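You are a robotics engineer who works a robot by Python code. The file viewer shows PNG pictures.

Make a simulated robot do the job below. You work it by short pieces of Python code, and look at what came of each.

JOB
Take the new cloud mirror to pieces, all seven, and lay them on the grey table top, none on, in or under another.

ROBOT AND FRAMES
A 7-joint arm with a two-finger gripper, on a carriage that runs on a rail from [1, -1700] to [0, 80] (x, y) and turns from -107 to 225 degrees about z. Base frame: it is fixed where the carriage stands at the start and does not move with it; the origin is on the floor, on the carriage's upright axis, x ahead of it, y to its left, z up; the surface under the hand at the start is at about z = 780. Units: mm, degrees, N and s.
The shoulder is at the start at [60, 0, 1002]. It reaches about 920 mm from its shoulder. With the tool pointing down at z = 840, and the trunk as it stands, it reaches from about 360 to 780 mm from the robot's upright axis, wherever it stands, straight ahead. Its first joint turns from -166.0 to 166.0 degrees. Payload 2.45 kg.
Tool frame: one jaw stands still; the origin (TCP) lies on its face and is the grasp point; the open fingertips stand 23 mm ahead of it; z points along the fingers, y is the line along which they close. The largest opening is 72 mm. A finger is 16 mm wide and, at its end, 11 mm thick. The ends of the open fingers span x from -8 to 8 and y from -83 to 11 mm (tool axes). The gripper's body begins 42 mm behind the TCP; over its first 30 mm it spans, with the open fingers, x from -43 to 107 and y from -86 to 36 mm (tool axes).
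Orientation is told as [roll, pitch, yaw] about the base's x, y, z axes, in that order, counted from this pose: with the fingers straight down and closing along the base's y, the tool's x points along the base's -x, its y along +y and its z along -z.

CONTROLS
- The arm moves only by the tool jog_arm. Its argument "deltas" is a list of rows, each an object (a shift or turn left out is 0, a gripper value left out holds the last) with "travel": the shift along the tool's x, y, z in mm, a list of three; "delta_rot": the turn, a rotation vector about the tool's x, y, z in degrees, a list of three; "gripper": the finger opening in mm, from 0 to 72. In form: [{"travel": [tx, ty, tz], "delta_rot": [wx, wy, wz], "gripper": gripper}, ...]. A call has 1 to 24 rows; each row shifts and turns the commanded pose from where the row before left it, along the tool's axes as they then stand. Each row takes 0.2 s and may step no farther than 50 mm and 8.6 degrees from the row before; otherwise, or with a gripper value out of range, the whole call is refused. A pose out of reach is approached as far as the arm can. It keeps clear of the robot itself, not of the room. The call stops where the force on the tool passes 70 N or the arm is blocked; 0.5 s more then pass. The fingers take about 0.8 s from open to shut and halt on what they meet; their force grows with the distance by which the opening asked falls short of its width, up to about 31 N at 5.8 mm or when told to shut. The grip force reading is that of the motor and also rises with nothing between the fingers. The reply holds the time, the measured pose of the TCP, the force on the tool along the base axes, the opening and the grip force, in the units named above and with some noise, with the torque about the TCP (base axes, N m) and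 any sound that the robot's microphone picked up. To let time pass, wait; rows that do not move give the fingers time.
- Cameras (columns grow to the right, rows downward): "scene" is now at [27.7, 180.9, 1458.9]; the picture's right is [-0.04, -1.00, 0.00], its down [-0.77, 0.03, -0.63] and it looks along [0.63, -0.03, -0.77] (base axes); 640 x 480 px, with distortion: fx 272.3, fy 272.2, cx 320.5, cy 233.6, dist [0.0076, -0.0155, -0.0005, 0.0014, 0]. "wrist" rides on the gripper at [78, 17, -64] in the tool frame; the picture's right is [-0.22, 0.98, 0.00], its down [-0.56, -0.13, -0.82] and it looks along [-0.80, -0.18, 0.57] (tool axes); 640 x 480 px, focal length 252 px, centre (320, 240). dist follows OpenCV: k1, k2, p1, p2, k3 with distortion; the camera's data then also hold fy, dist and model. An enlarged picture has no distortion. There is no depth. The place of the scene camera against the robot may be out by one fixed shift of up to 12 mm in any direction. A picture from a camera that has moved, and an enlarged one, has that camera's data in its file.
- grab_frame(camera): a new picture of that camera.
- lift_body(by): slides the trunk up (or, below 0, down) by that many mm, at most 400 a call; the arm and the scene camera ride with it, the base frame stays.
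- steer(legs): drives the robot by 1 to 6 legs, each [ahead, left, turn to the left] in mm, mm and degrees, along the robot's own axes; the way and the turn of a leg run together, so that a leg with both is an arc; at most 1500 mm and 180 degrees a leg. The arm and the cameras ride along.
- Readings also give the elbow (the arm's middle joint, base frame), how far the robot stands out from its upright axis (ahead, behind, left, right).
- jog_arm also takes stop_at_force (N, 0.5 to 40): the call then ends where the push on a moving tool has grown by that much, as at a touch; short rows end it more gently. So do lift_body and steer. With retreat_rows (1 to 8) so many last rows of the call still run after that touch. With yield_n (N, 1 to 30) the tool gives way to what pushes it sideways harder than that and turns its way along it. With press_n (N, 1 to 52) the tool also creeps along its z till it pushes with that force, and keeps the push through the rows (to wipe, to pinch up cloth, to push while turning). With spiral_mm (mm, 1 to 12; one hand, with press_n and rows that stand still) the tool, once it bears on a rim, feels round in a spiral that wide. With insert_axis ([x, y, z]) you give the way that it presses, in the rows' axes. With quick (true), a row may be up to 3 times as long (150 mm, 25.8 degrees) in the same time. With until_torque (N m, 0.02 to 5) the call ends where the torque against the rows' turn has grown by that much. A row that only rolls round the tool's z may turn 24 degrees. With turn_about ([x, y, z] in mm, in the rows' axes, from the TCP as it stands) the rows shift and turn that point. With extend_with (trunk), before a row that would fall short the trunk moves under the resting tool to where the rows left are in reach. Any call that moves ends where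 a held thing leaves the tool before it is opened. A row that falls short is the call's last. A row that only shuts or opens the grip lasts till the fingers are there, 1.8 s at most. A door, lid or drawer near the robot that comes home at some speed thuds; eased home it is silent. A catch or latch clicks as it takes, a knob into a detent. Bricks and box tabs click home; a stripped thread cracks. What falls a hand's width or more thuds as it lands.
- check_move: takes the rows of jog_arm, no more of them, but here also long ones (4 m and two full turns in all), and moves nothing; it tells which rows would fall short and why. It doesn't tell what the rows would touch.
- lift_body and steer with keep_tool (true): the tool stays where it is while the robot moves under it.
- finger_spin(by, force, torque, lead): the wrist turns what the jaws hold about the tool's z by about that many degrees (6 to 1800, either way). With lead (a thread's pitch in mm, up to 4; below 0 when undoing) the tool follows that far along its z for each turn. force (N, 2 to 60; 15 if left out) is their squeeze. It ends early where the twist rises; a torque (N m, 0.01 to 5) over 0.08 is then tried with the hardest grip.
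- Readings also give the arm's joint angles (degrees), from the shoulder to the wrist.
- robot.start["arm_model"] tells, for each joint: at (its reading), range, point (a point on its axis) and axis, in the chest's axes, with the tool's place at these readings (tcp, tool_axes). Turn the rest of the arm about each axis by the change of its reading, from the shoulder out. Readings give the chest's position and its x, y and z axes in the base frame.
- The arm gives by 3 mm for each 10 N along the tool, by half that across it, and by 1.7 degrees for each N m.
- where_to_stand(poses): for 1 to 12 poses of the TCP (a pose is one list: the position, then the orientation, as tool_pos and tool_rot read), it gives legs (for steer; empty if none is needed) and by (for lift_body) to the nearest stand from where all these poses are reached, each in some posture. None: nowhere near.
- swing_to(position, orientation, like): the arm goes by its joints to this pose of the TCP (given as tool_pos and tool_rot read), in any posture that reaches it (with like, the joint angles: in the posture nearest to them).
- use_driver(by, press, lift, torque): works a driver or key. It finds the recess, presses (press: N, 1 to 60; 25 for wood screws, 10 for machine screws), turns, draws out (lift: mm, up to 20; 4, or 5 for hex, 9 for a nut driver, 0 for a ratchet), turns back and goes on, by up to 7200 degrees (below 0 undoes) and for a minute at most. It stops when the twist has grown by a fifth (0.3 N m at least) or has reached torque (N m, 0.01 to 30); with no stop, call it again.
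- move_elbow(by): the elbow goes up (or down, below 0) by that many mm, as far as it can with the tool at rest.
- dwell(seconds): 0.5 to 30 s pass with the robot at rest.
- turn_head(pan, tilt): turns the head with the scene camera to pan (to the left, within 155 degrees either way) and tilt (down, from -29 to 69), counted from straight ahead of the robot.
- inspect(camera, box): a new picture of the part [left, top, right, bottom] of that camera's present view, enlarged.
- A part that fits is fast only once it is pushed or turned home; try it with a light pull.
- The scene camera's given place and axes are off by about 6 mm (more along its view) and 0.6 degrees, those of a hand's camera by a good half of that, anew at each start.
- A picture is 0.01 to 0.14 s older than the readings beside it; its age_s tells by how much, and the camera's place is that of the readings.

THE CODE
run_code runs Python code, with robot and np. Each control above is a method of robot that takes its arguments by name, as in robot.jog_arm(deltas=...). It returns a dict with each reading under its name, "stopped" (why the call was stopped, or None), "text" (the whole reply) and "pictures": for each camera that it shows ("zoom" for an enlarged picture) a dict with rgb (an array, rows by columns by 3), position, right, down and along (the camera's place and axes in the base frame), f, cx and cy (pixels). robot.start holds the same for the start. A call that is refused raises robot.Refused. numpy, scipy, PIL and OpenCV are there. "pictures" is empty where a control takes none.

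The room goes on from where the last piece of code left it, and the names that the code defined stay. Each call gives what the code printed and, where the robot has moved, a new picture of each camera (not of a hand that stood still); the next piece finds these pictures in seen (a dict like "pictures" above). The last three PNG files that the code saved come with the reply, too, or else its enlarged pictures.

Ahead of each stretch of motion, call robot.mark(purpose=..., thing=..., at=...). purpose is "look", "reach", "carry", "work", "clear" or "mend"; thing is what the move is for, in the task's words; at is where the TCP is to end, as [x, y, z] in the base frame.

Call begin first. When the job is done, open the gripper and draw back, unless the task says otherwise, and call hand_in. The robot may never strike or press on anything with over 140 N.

Request:
begin()

```text
The code runs in /workdir/runs/start0.
time: 0.0
tool_pos: [451.9, 196.9, 1076.2]
tool_rot: [0.0, 0.0, 0.0]
force: [-0.4, -0.1, 0.3]
torque: [0.0, -0.02, -0.02]
grip_width: 72.0
finger_force: 0.0
joint angles: [-8.6, 15.4, 22.3, 105.3, -26.4, 71.2, 13.8]
elbow: [198.4, 36.7, 1384.1]
trunk travel left (down, up): [-485.0, 105.0]
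robot x, y, heading: [0.0, 1.7, 0.0]
stands out: [505.0, 228.0, 290.0, 1910.0]
chest position: [-0.2, -0.2, 1001.2]
chest axes: [[1.0, 0.0, 0.0], [0.0, 1.0, 0.0], [0.0, 0.0, 1.0]]
head pan, tilt: [-2.4, 50.6]
at 0 s; pictures: scene, wrist
```

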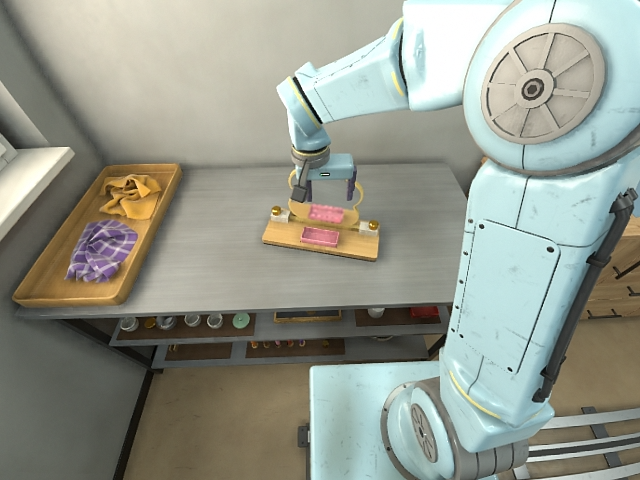

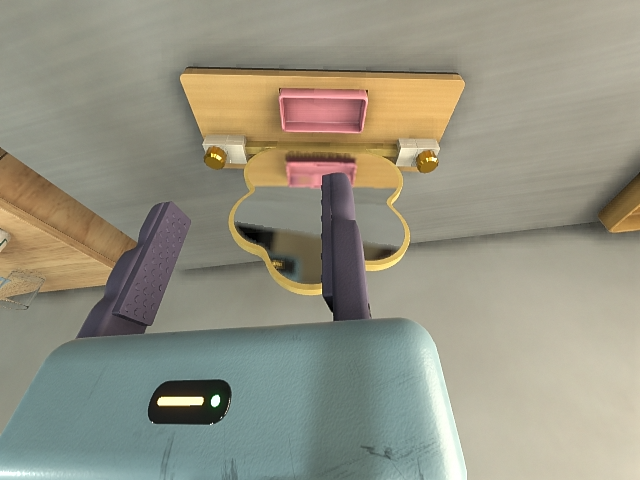

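```python
from PIL import Image
import json
print(robot.start.keys())
print(robot.start['arm_model'])
for k,v in robot.start['pictures'].items(): print(k,{a:b for a,b in v.items() if a!='rgb'})
z1=robot.inspect(camera='scene',box=[250,160,390,265])
z2=robot.inspect(camera='wrist',box=[170,50,480,300])
z3=robot.inspect(camera='wrist',box=[180,110,300,200])
for z in (z1,z2,z3): print({a:b for a,b in z['pictures']['zoom'].items() if a!='rgb'}, z['pictures']['zoom']['rgb'].shape)
```

```text
dict_keys(['stopped', 'text', 'time', 'tool_pos', 'tool_rot', 'force', 'torque', 'grip_width', 'finger_force', 'joint angles', 'elbow', 'trunk travel left (down, up)', 'robot x, y, heading', 'stands out', 'chest position', 'chest axes', 'head pan, tilt', 'pictures', 'arm_model'])
{'at': [-8.56, 15.44, 22.34, 105.29, -26.35, 71.18, 13.76], 'range': [[-164.0, 164.0], [-84.0, 118.0], [-147.0, 147.0], [2.0, 147.0], [-164.0, 164.0], [-164.0, 164.0], [-172.0, 172.0]], 'point': [[60.0, 0.0, -168.4], [60.0, 0.0, 0.0], [92.0, 4.8, 117.4], [198.4, 35.6, 381.8], [291.8, 92.0, 363.9], [451.9, 197.8, 255.5], [451.9, 197.8, 185.5]], 'axis': [[0.0, 0.0, -1.0], [-0.1489, 0.9889, 0.0], [0.2632, 0.0396, 0.9639], [-0.5001, 0.8601, 0.1012], [0.7264, 0.4802, -0.4917], [-0.2059, 0.8413, -0.4999], [0.0001, 0.0004, -1.0]], 'slides': [False, False, False, False, False, False, False], 'tcp': [451.9, 197.9, 73.9], 'tool_axes': [[-1.0, 0.0, -0.0001], [0.0, 1.0, 0.0004], [0.0001, 0.0004, -1.0]]}
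scene {'position': array([  27.7,  180.9, 1458.9]), 'right': array([-0.042 , -0.9991,  0.    ]), 'down': array([-0.772 ,  0.0325, -0.6348]), 'along': array([ 0.6342, -0.0267, -0.7727]), 'f': 272.3, 'cx': 320.5, 'cy': 233.6, 'fy': 272.2, 'dist': array([ 0.0076, -0.0155, -0.0005,  0.0014,  0.    ]), 'model': 'radial', 'age_s': 0.045}
wrist {'position': array([ 374.3,  215.3, 1140.6]), 'right': array([0.2182, 0.9759, 0.0014]), 'down': array([ 0.5585, -0.126 ,  0.8199]), 'along': array([ 0.8003, -0.1781, -0.5725]), 'f': 252.1, 'cx': 320.0, 'cy': 240.0, 'age_s': 0.045}
{'position': array([  27.7,  180.9, 1458.9]), 'right': array([-0.042 , -0.9991,  0.    ]), 'down': array([-0.772 ,  0.0325, -0.6348]), 'along': array([ 0.6342, -0.0267, -0.7727]), 'f': 1244.6, 'cx': 322.5, 'cy': 336.2, 'age_s': 0.045} (480, 640, 3)
{'position': array([ 374.3,  215.3, 1140.6]), 'right': array([0.2182, 0.9759, 0.0014]), 'down': array([ 0.5585, -0.126 ,  0.8199]), 'along': array([ 0.8003, -0.1781, -0.5725]), 'f': 484.1, 'cx': 310.4, 'cy': 364.8, 'age_s': 0.045} (480, 640, 3)
{'position': array([ 374.3,  215.3, 1140.6]), 'right': array([0.2182, 0.9759, 0.0014]), 'down': array([ 0.5585, -0.126 ,  0.8199]), 'along': array([ 0.8003, -0.1781, -0.5725]), 'f': 1344.6, 'cx': 746.7, 'cy': 693.3, 'age_s': 0.045} (480, 640, 3)
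at 0 s; pictures: 002_zoom.png, 003_zoom.png, 004_zoom.png
```

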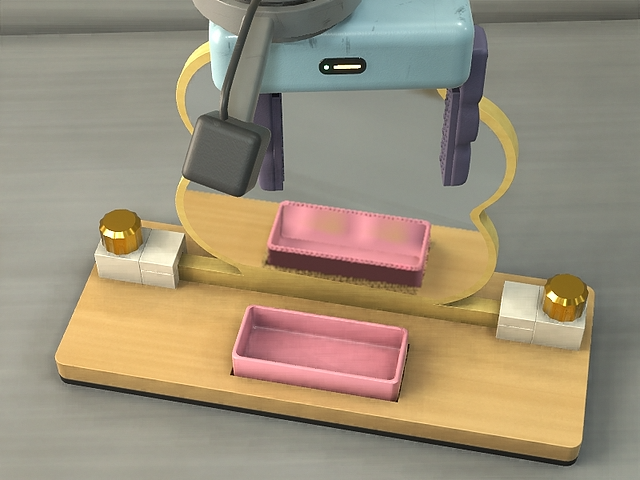

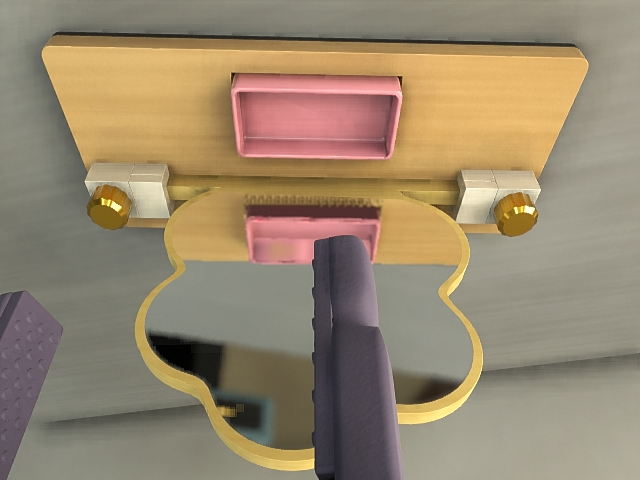

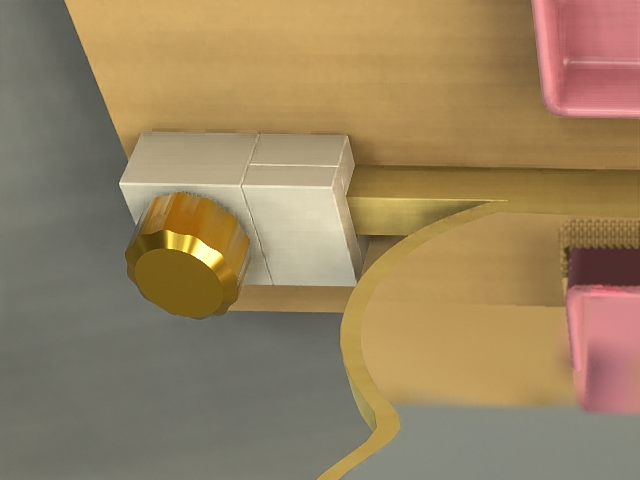

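```python
Z={}
Z['s_all']=z1['pictures']['zoom'];Z['w_all']=z2['pictures']['zoom'];Z['wR']=z3['pictures']['zoom']
def insp(cam,box,name=None):
    p=robot.inspect(camera=cam,box=box)['pictures']['zoom']
    if name: Z[name]=p
    return p
insp('scene',[262,198,306,231],'sL')
insp('scene',[346,210,390,243],'sR')
insp('wrist',[370,115,470,190],'wL')
```

```text
at 0 s; pictures: 005_zoom.png, 006_zoom.png, 007_zoom.png
```

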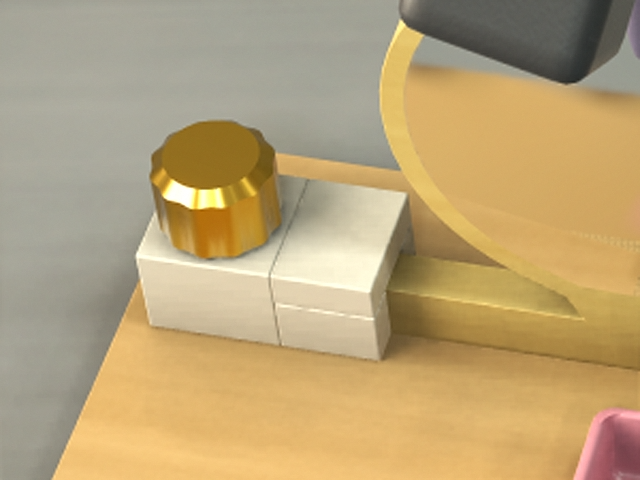

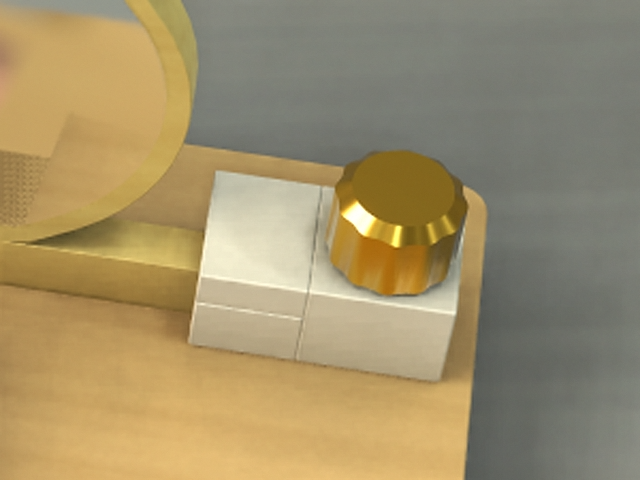

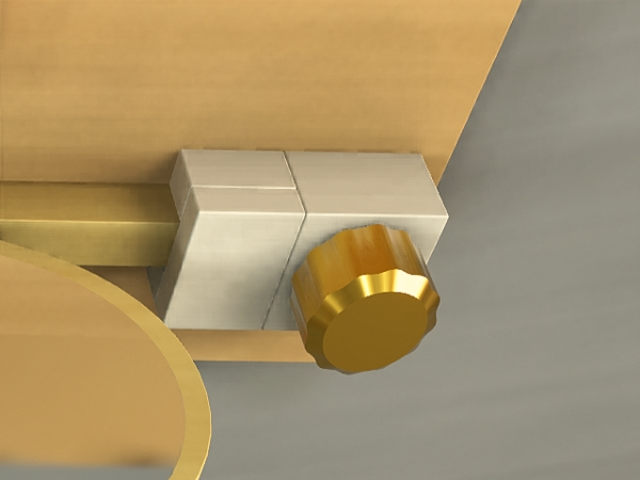

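```python
import cv2
def ray(p,u,v):
    if 'dist' in p:
        K=np.array([[p['f'],0,p['cx']],[0,p['fy'],p['cy']],[0,0,1]])
        x,y=cv2.undistortPoints(np.array([[[u,v]]],float),K,np.array(p['dist']))[0,0]
    else: x=(u-p['cx'])/p['f'];y=(v-p['cy'])/p['f']
    d=np.array(p['along'])+x*np.array(p['right'])+y*np.array(p['down'])
    return np.array(p['position'],float),d/np.linalg.norm(d)
def tri(*obs):
    A=np.zeros((3,3));b=np.zeros(3);R=[]
    for p,u,v in obs:
        o,d=ray(p,u,v);M=np.eye(3)-np.outer(d,d);A+=M;b+=M@o;R.append((o,M))
    X=np.linalg.solve(A,b)
    return X.round(1),[round(float(np.linalg.norm(M@(X-o))),1) for o,M in R]
def onz(p,u,v,z):
    o,d=ray(p,u,v);return (o+d*(z-o[2])/d[2]).round(1)
def proj(p,X):
    d=np.array(X,float)-p['position'];zz=d@p['along']
    x=d@p['right']/zz;y=d@p['down']/zz
    if 'dist' in p:
        k1,k2,p1,p2,k3=p['dist'];r2=x*x+y*y;s=1+k1*r2+k2*r2*r2
        x,y=x*s+2*p1*x*y+p2*(r2+2*x*x),y*s+p1*(r2+2*y*y)+2*p2*x*y
    return np.array([p['cx']+p['f']*x,p['cy']+p['f']*y])
np.set_printoptions(suppress=True,precision=2)
L=[((137,256),(448,215)),((370,292),(198,211)),((409,193),(164,328)),((150,326),(421,153)),((381,359),(181,149)),((213,154),(374,331))]
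for a,b in L: print('L',tri((Z['sL'],*a),(Z['wL'],*b)))
Rr=[((456,313),(120,183)),((199,277),(334,186)),((217,171),(358,286)),((440,380),(142,131)),((190,344),(349,135)),((402,187),(178,281))]
for a,b in Rr: print('R',tri((Z['sR'],*a),(Z['wR'],*b)))
insp('scene',[294,218,346,257],'sT')
insp('wrist',[265,70,385,160],'wT')
insp('scene',[0,140,480,330],'sTab')
```

```text
L (array([555.6, 300. , 908.8]), [5.3, 5.3])
L (array([549.7, 257.4, 903. ]), [8.3, 8.3])
L (array([527.6, 243.6, 954.7]), [8.0, 8.0])
L (array([564.5, 303.4, 878.8]), [6.5, 6.5])
L (array([563. , 260. , 867.3]), [9.2, 9.2])
L (array([538.3, 277.1, 953.3]), [4.2, 4.2])
R (array([574. , -23.5, 786.2]), [4.9, 4.9])
R (array([594.9,  33.4, 776.9]), [5.5, 5.5])
R (array([634.6,  22. , 770.9]), [4.3, 4.3])
R (array([573. , -22.9, 761.9]), [5.5, 5.5])
R (array([593.9,  33.8, 752.4]), [6.2, 6.2])
R (array([596.6, -12.3, 806.1]), [4.2, 4.2])
at 0 s; pictures: 008_zoom.png, 009_zoom.png, 010_zoom.png
```

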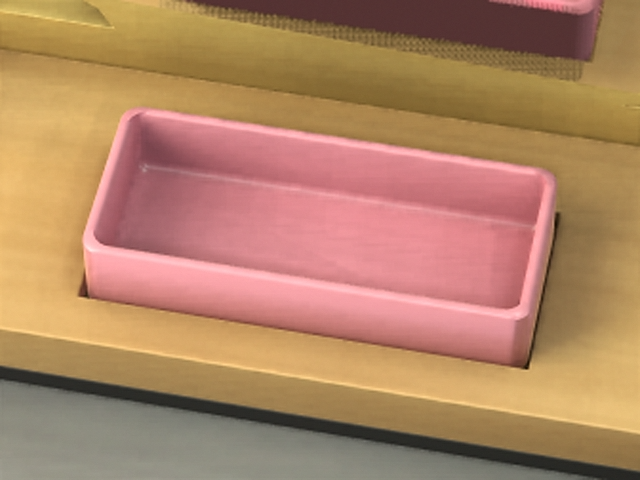

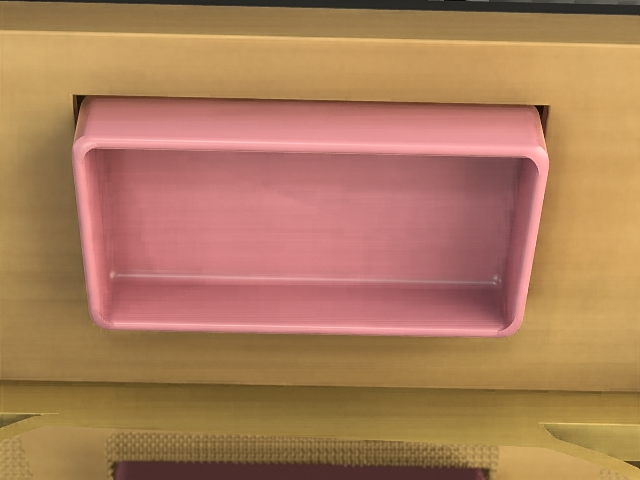

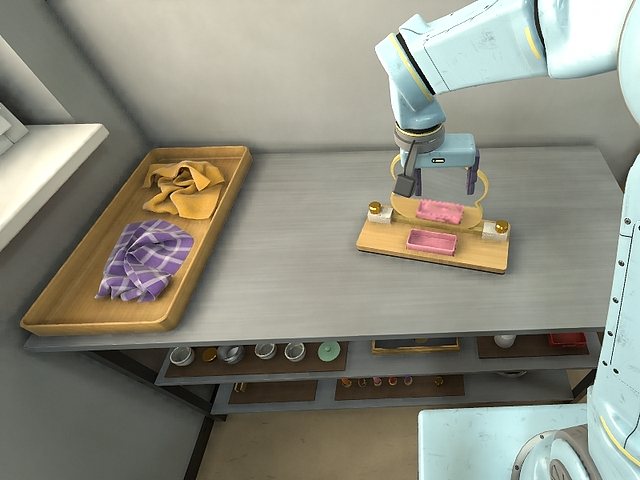

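```python
def vert(p,b,t,z0):
    B=onz(p,*b,z0);o,d=ray(p,*t)
    s=((B[:2]-o[:2])@d[:2])/(d[:2]@d[:2]);return B,(o+s*d).round(1)
# base front edge from wT
for v,zz in ((7,780),):
    print(onz(Z['wT'],500,2,780))
a=insp('wrist',[165,50,245,110],'wc1');b=insp('wrist',[410,50,490,110],'wc2');c=insp('scene',[346,236,390,269],'sc1')
for z0 in (795,800):
    print(z0,vert(Z['wL'],(421,153),(448,215),z0),vert(Z['sL'],(150,326),(137,256),z0))
    print(z0,vert(Z['wR'],(142,131),(120,183),z0),vert(Z['sR'],(440,380),(456,313),z0))
```

```text
[521.3 233.5 780. ]
795 (array([633.9, 338.3, 795. ]), array([634. , 338.2, 819. ])) (array([633.9, 315.9, 795. ]), array([634. , 315.6, 819.3]))
795 (array([551.1,   2.4, 795. ]), array([551.3,   2.5, 819. ])) (array([552.8, -17. , 795. ]), array([552.9, -16.7, 818.7]))
800 (array([630.2, 336.5, 800. ]), array([630.2, 336.4, 823.6])) (array([629.3, 314.9, 800. ]), array([629.4, 314.6, 824.1]))
800 (array([548.5,   5.5, 800. ]), array([548.7,   5.6, 823.7])) (array([548.9, -15.5, 800. ]), array([549. , -15.3, 823.5]))
at 0 s; pictures: 011_zoom.png, 012_zoom.png, 013_zoom.png
```

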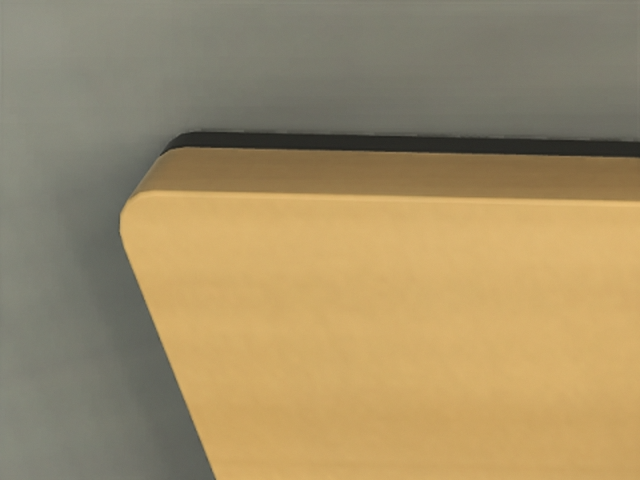

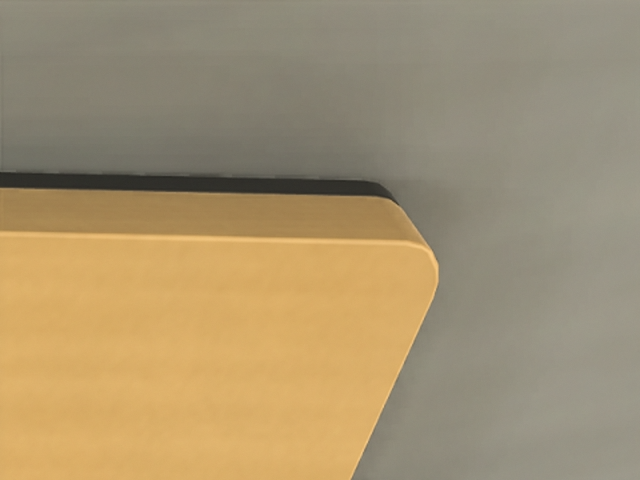

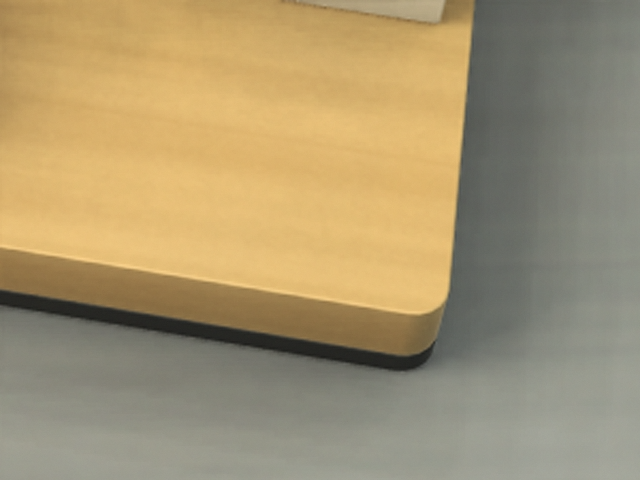

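```python
A=onz(Z['wc1'],200,131,780);B=onz(Z['wc2'],365,180,780)
print(A,B)
U=(B-A);U/=np.linalg.norm(U);N=np.array([U[1],-U[0],0]);print(U,N,np.degrees(np.arctan2(N[1],N[0])))
def onplane(p,u,v,P,n):
    o,d=ray(p,u,v);return (o+d*((P-o)@n)/(d@n)).round(1)
print('top front',onplane(Z['wc1'],400,197,A,N),onplane(Z['wc2'],200,237,A,N),'black',onplane(Z['wc1'],400,152,A,N))
O=(A+B)/2
def loc(X): X=np.array(X);return np.array([(X-O)@N,(X-O)@U,X[2]]).round(1)
zb=798
for nm,p,pts in (('L',Z['wL'],L),('R',Z['wR'],Rr)):
    pw=[q[1] for q in pts]
    b,t=vert(p,pw[3],pw[0],zb);print(nm,loc(b),loc(t))
    b2,t2=vert(p,pw[4],pw[1],zb);print(nm,loc(b2),loc(t2))
    print('far inner',loc(onz(p,*pw[2],t[2])))
    mid=(onz(p,*pw[2],t[2])+t2)/2
    k=onplane(p,*pw[5],mid,N);print('knob',k,loc(k))
print('base corners',loc(onz(Z['wc1'],120,225,zb)),loc(onz(Z['wc2'],438,275,zb)),loc(onz(Z['wR'],280,311,zb)))
print('pocket',loc(onz(Z['wT'],73,94,zb)),loc(onz(Z['wT'],550,105,zb)))
P=onz(Z['wT'],300,99,zb);t=onplane(Z['wT'],300,143,P,N);print('tray top',loc(t))
for q in ((73,150),(549,165),(92,318),(523,320),(300,334),(300,153)): print(loc(onz(Z['wT'],*q,t[2])))
P=onz(Z['wR'],420,167,zb);print('bar',loc(P),loc(onplane(Z['wR'],420,199,P,N)));zt=onplane(Z['wR'],420,199,P,N)[2];print(loc(onz(Z['wR'],370,235,zt)))
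for q in ((165,238),(176,268),(135,330),(200,402),(290,470),(483,350),(447,295),(469,250),(420,424)): print(q,loc(onplane(Z['w_all'],*q,P,N)))
```

```text
[470.4  26.9 780. ] [550.8 354.4 780. ]
[0.24 0.97 0.  ] [ 0.97 -0.24  0.  ] -13.793116979025074
top front [479.   62.1 801.5] [543.1 322.9 801.7] black [478.2  58.5 785.9]
L [ 82.6 171.3 798. ] [ 82.8 171.2 821.7]
L [ 82.7 114.4 798. ] [ 82.9 114.  821.6]
far inner [115.5 115.  821.7]
knob [644.  317.9 842. ] [ 99.2 155.4 842. ]
R [  82.3 -171.8  798. ] [  82.5 -171.6  821.8]
R [  82.4 -114.5  798. ] [  82.4 -114.5  821.6]
far inner [ 114.9 -115.1  821.8]
knob [569.1  14.9 841.4] [  98.7 -156.7  841.4]
base corners [   6.2 -178.1  798. ] [  6.2 177.4 798. ] [ 144.1 -149.7  798. ]
pocket [ 14.7 -57.5 798. ] [ 14.9  56.7 798. ]
tray top [ 14.8  -3.4 819.2]
[ 17.4 -55.8 819.2]
[ 18.6  54.9 819.2]
[ 59.2 -55.6 819.2]
[ 57.4  55.  819.2]
[ 62.5  -2.2 819.2]
[ 17.1  -3.4 819.2]
bar [ 92.1 -96.5 798. ] [ 92.1 -94.4 812.8]
[ 104.2 -110.8  812.8]
(165, 238) [  92.1 -105.7  872.2]
(176, 268) [ 92.  -93.4 901.9]
(135, 330) [  92.1 -109.7  955.4]
(200, 402) [  92.   -64.1 1005.4]
(290, 470) [  92.1  -13.9 1044.5]
(483, 350) [ 92.1  99.8 967.6]
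(447, 295) [ 92.1  85.5 923.2]
(469, 250) [ 92.1 108.  879.9]
(420, 424) [  92.1   55.3 1017.8]
at 0 s; pictures: none, as the robot has not moved
```

```python
h=insp('scene',[265,125,385,215],'hand')
h2=insp('scene',[250,40,430,175],'hand2')
m=insp('wrist',[210,140,430,305],'wM')
T=np.array([451.9,196.9,1076.2])
for nm,q in (('tcp',[0,0,0]),('tip',[0,0,23]),('mtip',[0,-72,23]),('cam',[78,17,-64]),('b1',[0,36,-42]),('b2',[0,-86,-42]),('j7',[0,0,-111.6]),('j6',[0,0,-181.6])):
    print(nm,proj(h,T+np.array([-q[0],q[1],-q[2]])),proj(h2,T+np.array([-q[0],q[1],-q[2]])))
```

```text
tcp [209.26 362.84] [193.85 543.3 ]
tip [211.92 405.89] [195.62 571.91]
mtip [391.18 400.64] [314.76 568.42]
cam [147.81 379.54] [153.01 554.4 ]
b1 [105.34 279.45] [124.78 487.87]
b2 [438.09 270.49] [345.94 481.92]
j7 [193.56 108.49] [183.41 374.24]
j6 [ 180.45 -103.86] [174.7  233.11]
at 0 s; pictures: 014_zoom.png, 015_zoom.png, 016_zoom.png
```

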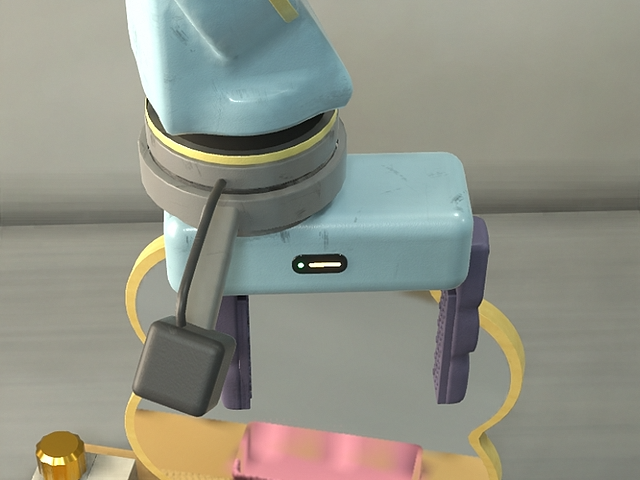

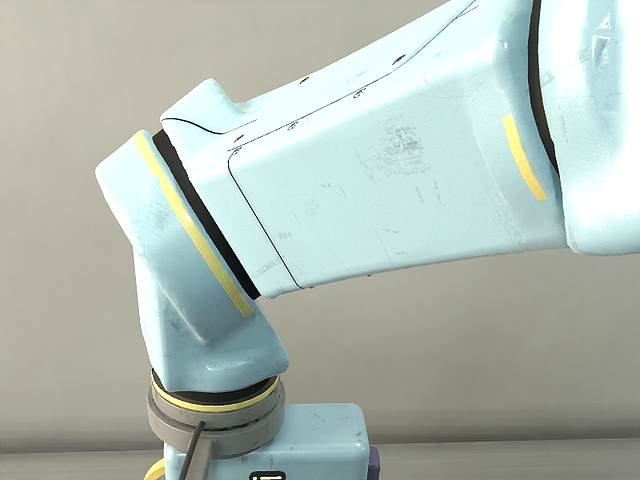

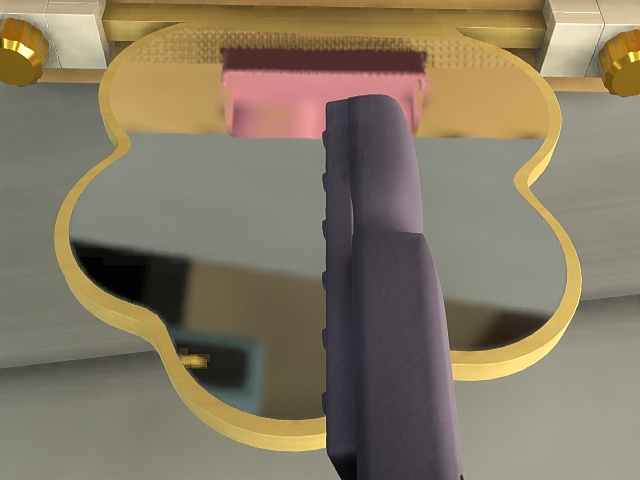

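```python
zb=801.6
def W(n,u,z): return np.array([*(O+n*N+u*U)[:2],z])
def sh(p,d=(0,20,0)): q=dict(p);q['position']=p['position']+np.array(d);return q
for nm,p,pts in (('L',Z['wL'],L),('R',Z['wR'],Rr)):
    pw=[q[1] for q in pts]
    b,t=vert(p,pw[3],pw[0],zb);print(nm,loc(b),loc(t))
    b2,t2=vert(p,pw[4],pw[1],zb);print(nm,loc(b2),loc(t2))
    print('far inner',loc(onz(p,*pw[2],t[2])))
    mid=(onz(p,*pw[2],t[2])+t2)/2
    k=onplane(p,*pw[5],mid,N);print('knob',k,loc(k))
P=onz(Z['wR'],420,167,zb);print('bar',loc(P))
print('reflected base edge',loc(onz(Z['wM'],180,133,zb)),loc(onz(Z['wM'],500,138,zb)))
for lean in (0,5,10,15):
    n_=N*np.cos(np.radians(lean))-np.array([0,0,1])*np.sin(np.radians(lean));P0=P+[0,0,14]
    print('lean',lean)
    print(' w',[tuple(loc(onplane(Z['wM'],*q,P0,n_))) for q in ((99,95),(118,146),(55,235),(281,450),(581,275),(529,183),(561,120))])
    print(' s',[tuple(loc(onplane(sh(Z['s_all']),*q,P0,n_))) for q in ((496,260),(480,216),(515,150),(177,95),(177,205))])
```

```text
L [ 80.3 169.4 801.6] [ 80.5 169.3 825. ]
L [ 80.4 113.1 801.6] [ 80.6 112.7 825. ]
far inner [112.8 113.7 825. ]
knob [641.1 316.8 845.2] [ 96.7 153.6 845.2]
R [  79.9 -170.   801.6] [  80.  -169.9  825.2]
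R [  80.  -113.3  801.6] [  80.1 -113.4  825. ]
far inner [ 112.3 -114.   825.2]
knob [567.   17.  844.6] [  96.2 -155.2  844.6]
bar [ 89.6 -95.6 801.6]
reflected base edge [178.6 -87.9 801.6] [178.9 110.5 801.6]
lean 0
 w [(np.float64(89.5), np.float64(-105.4), np.float64(872.5)), (np.float64(89.5), np.float64(-91.6), np.float64(905.6)), (np.float64(89.6), np.float64(-108.6), np.float64(955.8)), (np.float64(89.5), np.float64(-16.5), np.float64(1045.4)), (np.float64(89.6), np.float64(97.8), np.float64(972.6)), (np.float64(89.6), np.float64(85.5), np.float64(924.3)), (np.float64(89.5), np.float64(106.8), np.float64(884.8))]
 s [(np.float64(89.5), np.float64(-106.8), np.float64(867.6)), (np.float64(89.6), np.float64(-92.8), np.float64(904.9)), (np.float64(89.6), np.float64(-107.8), np.float64(962.7)), (np.float64(89.6), np.float64(97.4), np.float64(970.3)), (np.float64(89.5), np.float64(106.3), np.float64(875.8))]
lean 5
 w [(np.float64(94.1), np.float64(-107.4), np.float64(867.2)), (np.float64(96.7), np.float64(-94.2), np.float64(898.1)), (np.float64(101.0), np.float64(-113.6), np.float64(946.5)), (np.float64(108.9), np.float64(-17.2), np.float64(1037.3)), (np.float64(102.5), np.float64(103.8), np.float64(963.1)), (np.float64(98.4), np.float64(89.1), np.float64(916.0)), (np.float64(95.0), np.float64(109.5), np.float64(878.6))]
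 s [(np.float64(93.8), np.float64(-106.9), np.float64(863.2)), (np.float64(96.8), np.float64(-92.6), np.float64(897.8)), (np.float64(101.5), np.float64(-107.9), np.float64(952.1)), (np.float64(102.1), np.float64(101.9), np.float64(959.4)), (np.float64(94.4), np.float64(108.1), np.float64(870.8))]
lean 10
 w [(np.float64(97.9), np.float64(-109.0), np.float64(862.8)), (np.float64(103.0), np.float64(-96.5), np.float64(891.7)), (np.float64(111.2), np.float64(-118.2), np.float64(938.3)), (np.float64(127.3), np.float64(-17.8), np.float64(1029.7)), (np.float64(114.1), np.float64(109.2), np.float64(954.6)), (np.float64(106.0), np.float64(92.3), np.float64(908.7)), (np.float64(99.7), np.float64(111.8), np.float64(873.3))]
 s [(np.float64(97.3), np.float64(-106.8), np.float64(859.4)), (np.float64(103.0), np.float64(-92.5), np.float64(891.7)), (np.float64(111.9), np.float64(-107.9), np.float64(942.8)), (np.float64(113.2), np.float64(106.0), np.float64(949.7)), (np.float64(98.5), np.float64(109.6), np.float64(866.5))]
lean 15
 w [(np.float64(101.1), np.float64(-110.4), np.float64(858.9)), (np.float64(108.4), np.float64(-98.5), np.float64(886.1)), (np.float64(120.4), np.float64(-122.2), np.float64(930.8)), (np.float64(145.0), np.float64(-18.4), np.float64(1022.3)), (np.float64(124.7), np.float64(114.2), np.float64(946.7)), (np.float64(112.8), np.float64(95.1), np.float64(902.2)), (np.float64(103.8), np.float64(114.0), np.float64(868.8))]
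 s [(np.float64(100.4), np.float64(-106.9), np.float64(856.1)), (np.float64(108.5), np.float64(-92.3), np.float64(886.2)), (np.float64(121.4), np.float64(-107.9), np.float64(934.5)), (np.float64(123.2), np.float64(109.6), np.float64(941.1)), (np.float64(102.2), np.float64(111.0), np.float64(862.7))]
at 0 s; pictures: none, as the robot has not moved
```

```python
from scipy.spatial.transform import Rotation as Ro, Slerp
R0=np.diag([-1.,1,-1]);EZ=np.array([0,0,1.])
def Rm(rpy): return Ro.from_euler('xyz',rpy,degrees=True).as_matrix()@R0
def rpy(R): return Ro.from_matrix(R@R0).as_euler('xyz',degrees=True)
def rot(ax,deg): ax=np.array(ax,float);return Ro.from_rotvec(ax/np.linalg.norm(ax)*np.radians(deg)).as_matrix()
S={'r':robot.start}
def cur(): r=S['r'];return np.array(r['tool_pos'],float),Rm(r['tool_rot'])
def rows_from(poses,start=None):
    p,R=start or cur();out=[]
    for q in poses:
        row={'travel':(R.T@(q[0]-p)).tolist(),'delta_rot':np.degrees(Ro.from_matrix(R.T@q[1]).as_rotvec()).tolist()}
        if len(q)>2 and q[2] is not None: row['gripper']=float(q[2])
        out.append(row);p,R=q[0],q[1]
    return out
def sample(wps,v=40,w=8.0,start=None,grip=None,ease=True):
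    p,R=start or cur();P=[p]+[np.array(a[0],float) for a in wps];Rs=[R]+[a[1] for a in wps]
    c=[0]
    for i in range(len(wps)):
        vi=wps[i][2] if len(wps[i])>2 else v
        c.append(c[-1]+max(np.linalg.norm(P[i+1]-P[i])/vi,np.degrees(Ro.from_matrix(Rs[i].T@Rs[i+1]).magnitude())/w,1e-3))
    n=int(np.ceil(c[-1]+(1 if ease and c[-1]>1 else 0)));wt=np.ones(n)
    if ease and n>2: wt[0]=wt[-1]=.5
    s=np.clip(np.cumsum(wt)/wt.sum()*c[-1],0,c[-1]);sl=Slerp(c,Ro.from_matrix(np.array(Rs)));P=np.array(P)
    return [(np.array([np.interp(t,c,P[:,k]) for k in range(3)]),sl(t).as_matrix(),grip) for t in s]
def show(r):
    print('t',r['time'],'stop',r['stopped'],'pos',r['tool_pos'],'loc',loc(r['tool_pos']),'rot',r['tool_rot'],'F',r['force'],'T',r['torque'],'grip',r['grip_width'],r['finger_force'],'J',r['joint angles'])
    for l in r['text'].split('\n'):
        if l.split(':')[0] not in robot.start and l.strip(): print('  >',l)
def jog(rows,quiet=False,**k):
    r=robot.jog_arm(deltas=rows,**k);S['r']=r
    if not quiet or r['stopped']: show(r)
    return r
def go(wps,v=40,w=8.0,grip=None,**k):
    rows=rows_from(sample(wps,v,w,grip=grip))
    for i in range(0,len(rows),24):
        r=jog(rows[i:i+24],**k)
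        if r['stopped']: break
    return r
def chk(wps,start=None):
    print(robot.check_move(deltas=rows_from([(np.array(a[0],float),a[1]) for a in wps],start))['text'])
def Ry(yaw): return Rm([0,0,yaw])
st=sh(robot.start['pictures']['scene'])
for q in ((15,313),(452,304),(447,164),(466,200),(182,168),(128,302),(180,180)): print(q,onz(st,*q,780))
YL=-103.8;YR=76.2
chk([(W(115,175,980),Ry(YL)),(W(112,154,852),Ry(YL)),(W(112,154,852),Ry(YL-45)),(W(112,154,852),Ry(YL+45))])
```

```text
(15, 313) [ 345.9 1000.   780. ]
(452, 304) [ 328.2 -161.1  780. ]
(447, 164) [ 929.6 -352.1  780. ]
(466, 200) [ 718.5 -349.2  780. ]
(182, 168) [949.6 720.4 780. ]
(128, 302) [369.2 703.5 780. ]
(180, 180) [874.4 707.2 780. ]
every row is in reach
at 0 s; pictures: scene, wrist
```

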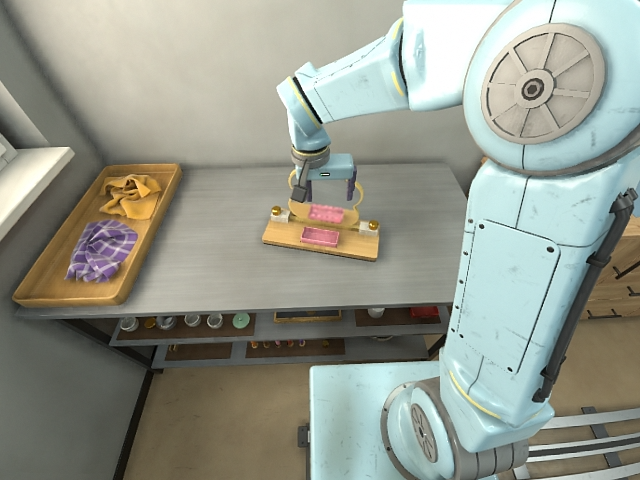

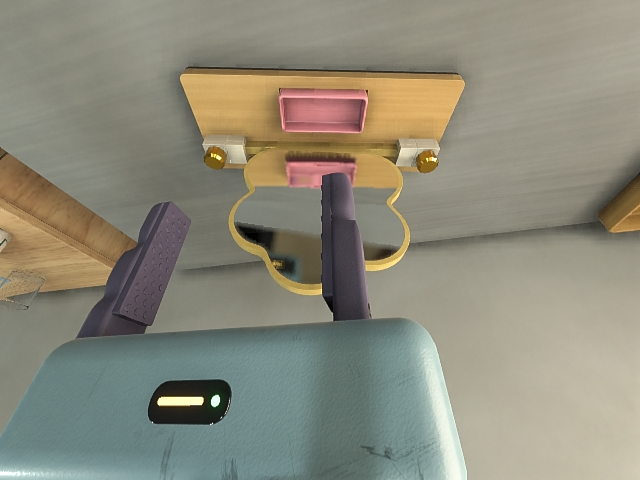

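```python
robot.mark(purpose='reach',thing='left thumb screw of the cloud mirror',at=W(112,154,852).tolist())
go([(W(45,135,1055),Ry(-66)),(W(116,180,955),Ry(YL))],grip=42)
Z['w1']=robot.grab_frame(camera='wrist')['pictures']['wrist']
insp('scene',[200,110,360,230],'s1')
```

```text
t 3.3 stop None pos [665.9, 338.6, 956.0] loc [115.5 180.7 956. ] rot [0.2, -0.1, -103.8] F [-0.8, -0.3, -0.2] T [0.01, 0.01, 0.03] grip 42.1 0.0 J [-30.2, 59.9, -3.2, 43.2, -24.8, 91.8, 104.6]
  > joints allow a turn about the tool's z of: [130.0, -290.0]
at 3 s; pictures: scene, wrist, 021_zoom.png
```

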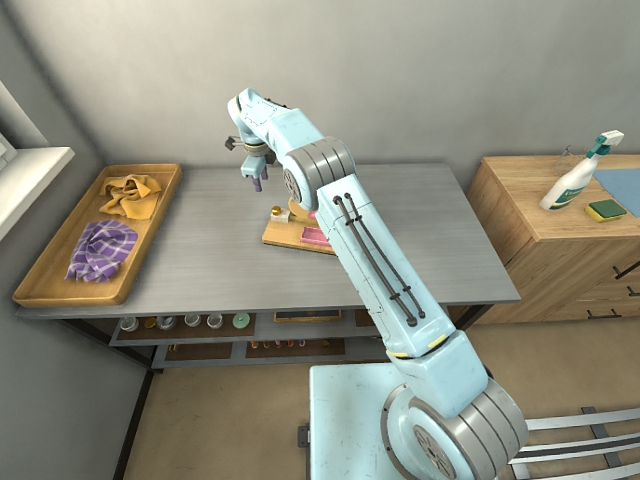

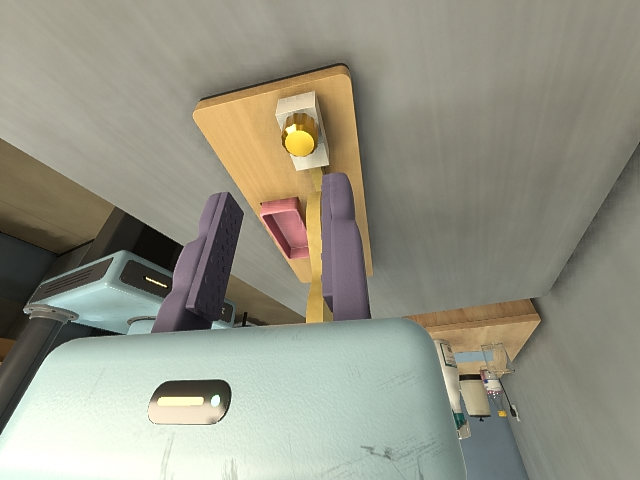

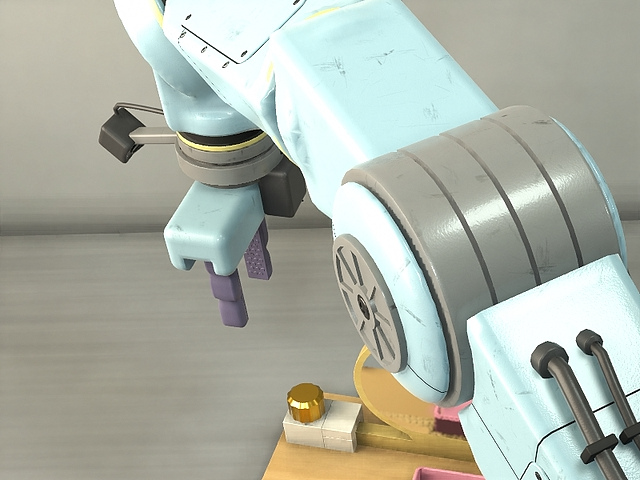

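```python
insp('wrist',[240,85,360,175],'wL1')
insp('scene',[220,135,300,195],'h1')
insp('wrist',[180,50,400,215],'wL1b')
print(S['r']['text'])
```

```text
time: 3.3
tool_pos: [665.9, 338.6, 956.0]
tool_rot: [0.2, -0.1, -103.8]
force: [-0.8, -0.3, -0.2]
torque: [0.01, 0.01, 0.03]
grip_width: 42.1
finger_force: 0.0
joint angles: [-30.2, 59.9, -3.2, 43.2, -24.8, 91.8, 104.6]
elbow: [382.7, 184.1, 1172.6]
joints allow a turn about the tool's z of: [130.0, -290.0]
trunk travel left (down, up): [-485.0, 105.0]
robot x, y, heading: [0.0, 1.7, 0.0]
stands out: [726.0, 228.0, 439.0, 1910.0]
chest position: [-0.4, -0.3, 1001.2]
chest axes: [[1.0, 0.0, 0.0002], [0.0, 1.0, 0.0001], [-0.0002, -0.0001, 1.0]]
head pan, tilt: [-2.4, 50.6]
at 3 s; pictures: 023_zoom.png, 024_zoom.png, 025_zoom.png
```

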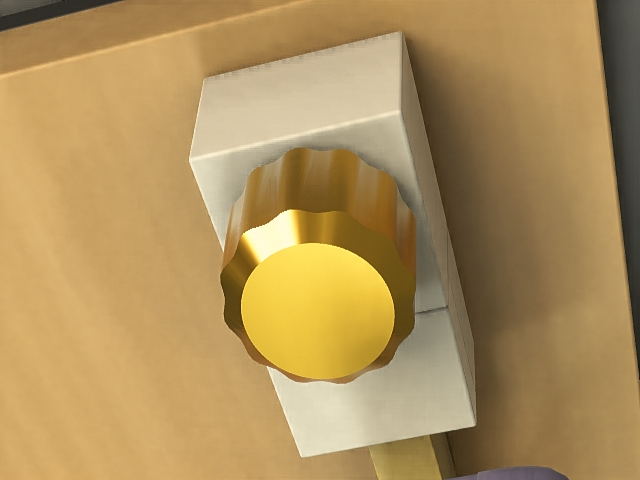

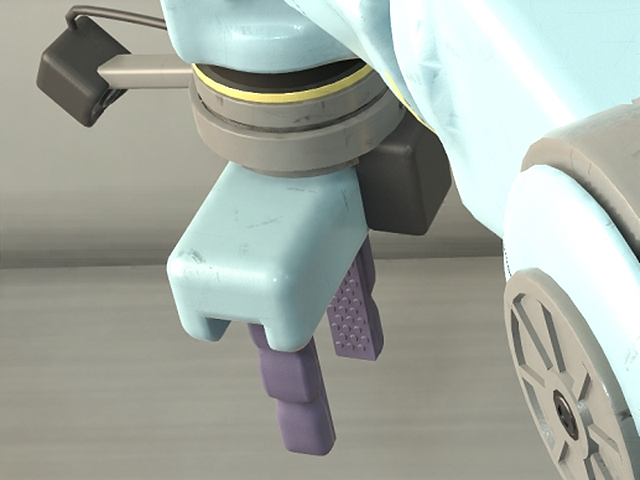

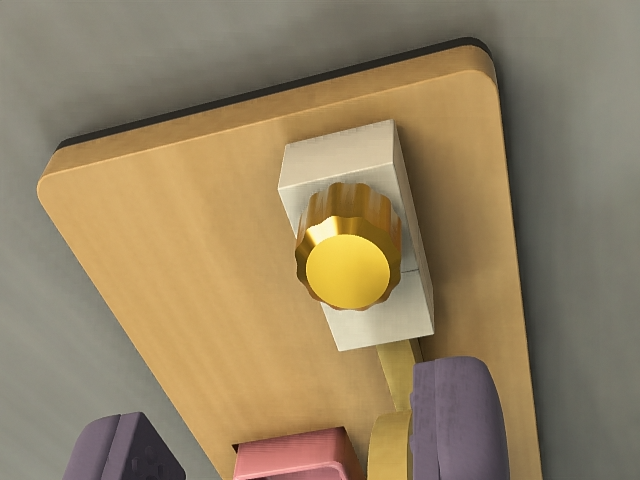

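```python
for nm,a,b in (('knob',(374,331),(318,310)),('top near outer',(448,215),(190,160)),('top near inner',(198,211),(302,457)),('top far inner',(164,328),(476,425)),('bot near outer',(421,153),(204,78))):
    X,e=tri((Z['wL'],*a),(Z['wL1'],*b));print(nm,X,loc(X),e)
for z in (843,846):
    print(z,'knob',loc(onz(Z['wL1'],318,310,z)),'edge',loc(onz(Z['wL1'],221,290,z-4)),loc(onz(Z['wL1'],416,300,z-4)))
    print([loc(onz(Z['wL1'],*q,z-20)).tolist() for q in ((190,160),(400,111),(476,425),(302,457))])
print([loc(onz(Z['wL1b'],*q,801.5)).tolist() for q in ((60,174),(470,70),(499,100),(540,470))])
# hand's motor box
p,R=cur();hs=sh(Z['h1'])
for nm,q in (('tip',[0,0,23]),('mtip',[0,-53,23]),('bodyc',[17,-80,-42]),('bodyc',[-17,-80,-42]),('m',[-43,-15,-45]),('m',[-43,15,-45]),('m',[-43,-15,-75]),('m',[-43,0,-45]),('m',[-43,25,-45])): print(nm,q,proj(hs,p+R@q))
```

```text
knob [638.4 314.4 849.3] [ 94.6 150.7 849.3] [1.3, 1.3]
top near outer [626.5 332.9 829.5] [ 78.6 165.8 829.5] [1.6, 1.6]
top near inner [613.5 279.  829.3] [ 78.9 110.3 829.3] [1.4, 1.4]
top far inner [644.2 272.2 830.1] [110.3 111.1 830.1] [1.5, 1.5]
bot near outer [626.6 333.1 806.1] [ 78.7 166.  806.1] [1.6, 1.6]
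843 knob [ 94.  145.7 843. ] edge [ 79.9 149.5 839. ] [108.  141.4 839. ]
[[77.8, 161.5, 823.0], [110.3, 161.5, 823.0], [110.4, 104.2, 823.0], [77.9, 104.3, 823.0]]
846 knob [ 94.6 147.6 846. ] edge [ 80.7 151.4 842. ] [108.5 143.3 842. ]
[[78.7, 162.9, 826.0], [110.6, 163.0, 826.0], [110.8, 106.5, 826.0], [78.8, 106.6, 826.0]]
[[9.9, 169.6, 801.5], [133.6, 170.2, 801.5], [140.3, 161.0, 801.5], [140.0, 3.2, 801.5]]
tip [0, 0, 23] [360.36 371.83]
mtip [0, -53, 23] [312.19 467.21]
bodyc [17, -80, -42] [199.38 366.85]
bodyc [-17, -80, -42] [298.44 380.15]
m [-43, -15, -45] [434.69 260.15]
m [-43, 15, -45] [460.7  207.76]
m [-43, -15, -75] [422.51 185.48]
m [-43, 0, -45] [447.86 233.63]
m [-43, 25, -45] [469.1  190.86]
at 3 s; pictures: none, as the robot has not moved
```

```python
f1=insp('wrist',[300,160,380,220],'f1');f2=insp('wrist',[185,180,265,240],'f2');f3=insp('wrist',[150,160,390,340],'f3')
p,R=cur()
for nm,pp,y0,sg in (('fix',f1,0,1),('mov',f2,-42.1,-1)):
    for q in ([8,y0,23],[-8,y0,23],[8,y0+11*sg,23],[8,y0,0]): print(nm,q,proj(pp,p+R@q),proj(f3,p+R@q))
print(R.T@(f1['position']-p),R.T@f1['right'],R.T@f1['down'],R.T@f1['along'])
```

```text
fix [8, 0, 23] [88.5  90.28] [429.47  30.06]
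fix [-8, 0, 23] [153.47 294.97] [451.12  98.29]
fix [8, 11, 23] [287.77  54.13] [495.89  18.01]
fix [8, 0, 0] [ 79.78 407.83] [426.56 135.91]
mov [8, -42.1, 23] [307.15  57.55] [195.68  72.48]
mov [-8, -42.1, 23] [437.27 237.97] [239.06 132.62]
mov [8, -53.1, 23] [138.39  88.17] [139.43  82.69]
mov [8, -42.1, 0] [210.05 368.44] [163.32 176.11]
[ 78.15  19.51 -64.67] [-0.22  0.98 -0.  ] [-0.56 -0.13 -0.82] [-0.8  -0.18  0.57]
at 3 s; pictures: 026_zoom.png, 027_zoom.png, 028_zoom.png
```

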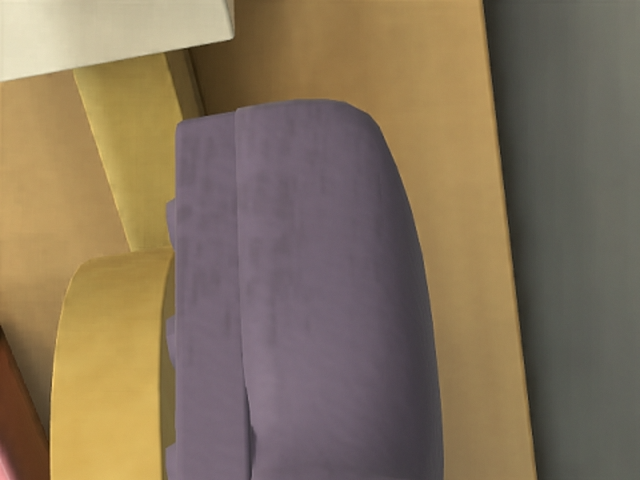

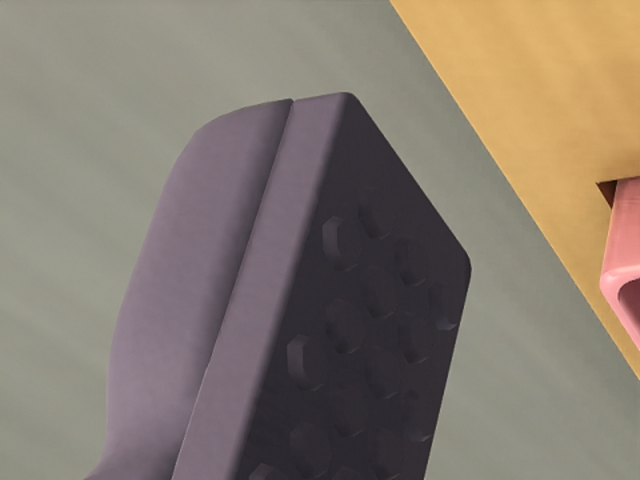

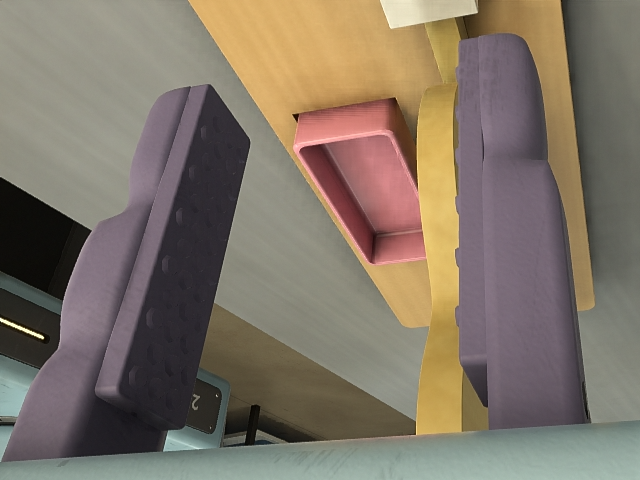

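```python
for i in range(4):
    r=robot.grab_frame(camera='wrist');w=r['pictures']['wrist']
    print(list(r.keys()),r.get('tool_pos'),r.get('tool_rot'),w['position'],w['along'])
r=robot.check_move(deltas=[{'travel':[0,0,1]}]);print(r.keys())
w0=robot.start['pictures']['wrist'];C0=np.c_[w0['right'],w0['down'],w0['along']];print(np.round(R0.T@C0,4).tolist())
C1=np.c_[w['right'],w['down'],w['along']];print(np.round(cur()[1].T@C1,4).tolist())
```

```text
['stopped', 'text', 'taken', 'pictures'] None None [ 703.3  410.  1020.6] [-0.36 -0.73 -0.57]
['stopped', 'text', 'taken', 'pictures'] None None [ 703.3  410.  1020.6] [-0.36 -0.73 -0.57]
['stopped', 'text', 'taken', 'pictures'] None None [ 703.3  410.  1020.6] [-0.36 -0.73 -0.57]
['stopped', 'text', 'taken', 'pictures'] None None [ 703.3  410.  1020.6] [-0.36 -0.73 -0.57]
dict_keys(['stopped', 'text', 'every row is in reach', 'pictures'])
[[-0.2182, -0.5585, -0.8003], [0.9759, -0.126, -0.1781], [-0.0014, -0.8199, 0.5725]]
[[-0.2187, -0.5604, -0.7989], [0.9757, -0.1275, -0.1777], [-0.0022, -0.8184, 0.5747]]
at 3 s; pictures: scene, wrist
```

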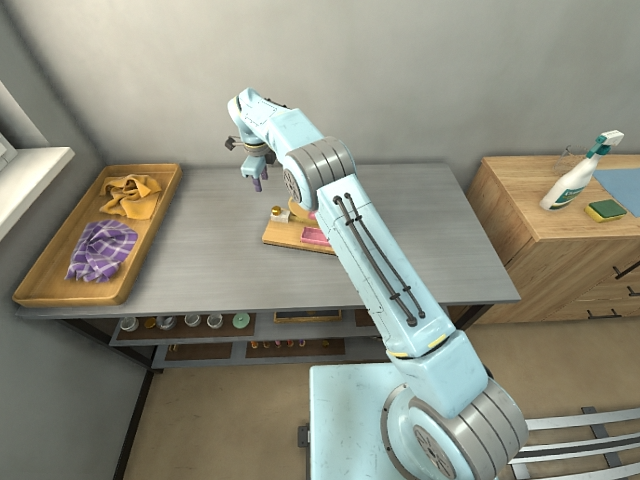

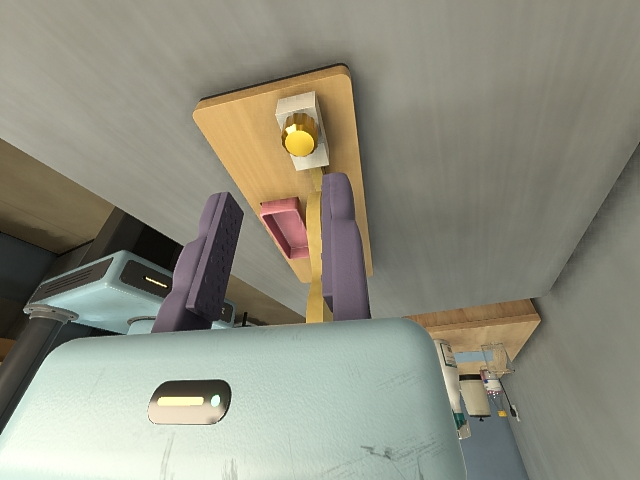

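```python
from scipy.optimize import least_squares
Ct=R0.T@C0   # camera axes in tool
def fixcam(p,x):
    C=np.c_[p['right'],p['down'],p['along']];Rt=C@Ct.T
    q=dict(p);q['position']=p['position']+Rt@x[:3];C2=C@Ro.from_rotvec(np.radians(x[3:6])).as_matrix()
    q['right'],q['down'],q['along']=C2.T;return q
tracks={'Lknob':[('wL',374,331),('wL1',318,310)],'Ltno':[('wL',448,215),('wL1',190,160)],'Ltni':[('wL',198,211),('wL1',302,457)],'Ltfi':[('wL',164,328),('wL1',476,425)],'Lbno':[('wL',421,153),('wL1',204,78)],
 'pock':[('wT',550,105),('f2',595,182)]}
p1,R1=cur()
fing=[('f1',175,123,p1+R1@[8,0.5,23]),('f2',349,91,p1+R1@[8,-42.6,23]),('f2',473,264,p1+R1@[-8,-42.6,23]),('wM',326,101,T+R0@[8,0.5,23])]
def fit():
    names=list(tracks);X0=np.concatenate([tri(*[(Z[a],u,v) for a,u,v in tracks[n]])[0] for n in names])
    def res(x):
        r=[x[:3]/2.5,x[3:6]/0.25]
        for i,n in enumerate(names):
            X=x[6+3*i:9+3*i]
            for a,u,v in tracks[n]:
                o,d=ray(fixcam(Z[a],x),u,v);r.append(np.cross(X-o,d)/0.6)
        for a,u,v,X in fing:
            o,d=ray(fixcam(Z[a],x),u,v);r.append(np.cross(X-o,d)/1.0)
        return np.concatenate(r)
    s=least_squares(res,np.r_[np.zeros(6),X0]);print('cal',s.x[:6],'cost',s.cost)
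    for i,n in enumerate(names): print(n,loc(s.x[6+3*i:9+3*i]),tri(*[(fixcam(Z[a],s.x),u,v) for a,u,v in tracks[n]])[1])
    print(s.fun[-3*len(fing):])
    return s.x[:6]
CAL=fit()
def F(p): return fixcam(Z[p] if isinstance(p,str) else p,CAL)
```

```text
cal [ 1.94 -2.84  1.06  0.1   0.14 -0.03] cost 2.5848905103778996
Lknob [ 92.8 150.2 845.9] [0.2, 0.2]
Ltno [ 76.7 165.6 826. ] [0.0, 0.0]
Ltni [ 77.  109.6 825.8] [0.1, 0.1]
Ltfi [108.7 110.2 826.5] [0.1, 0.1]
Lbno [ 76.8 165.9 802.4] [0.0, 0.0]
pock [ 10.7  53.3 801.7] [0.1, 0.1]
[-0.41 -0.9   0.85  0.02  0.1  -0.09  0.23 -0.03 -0.18  0.19 -0.46  0.23]
at 3 s; pictures: none, as the robot has not moved
```

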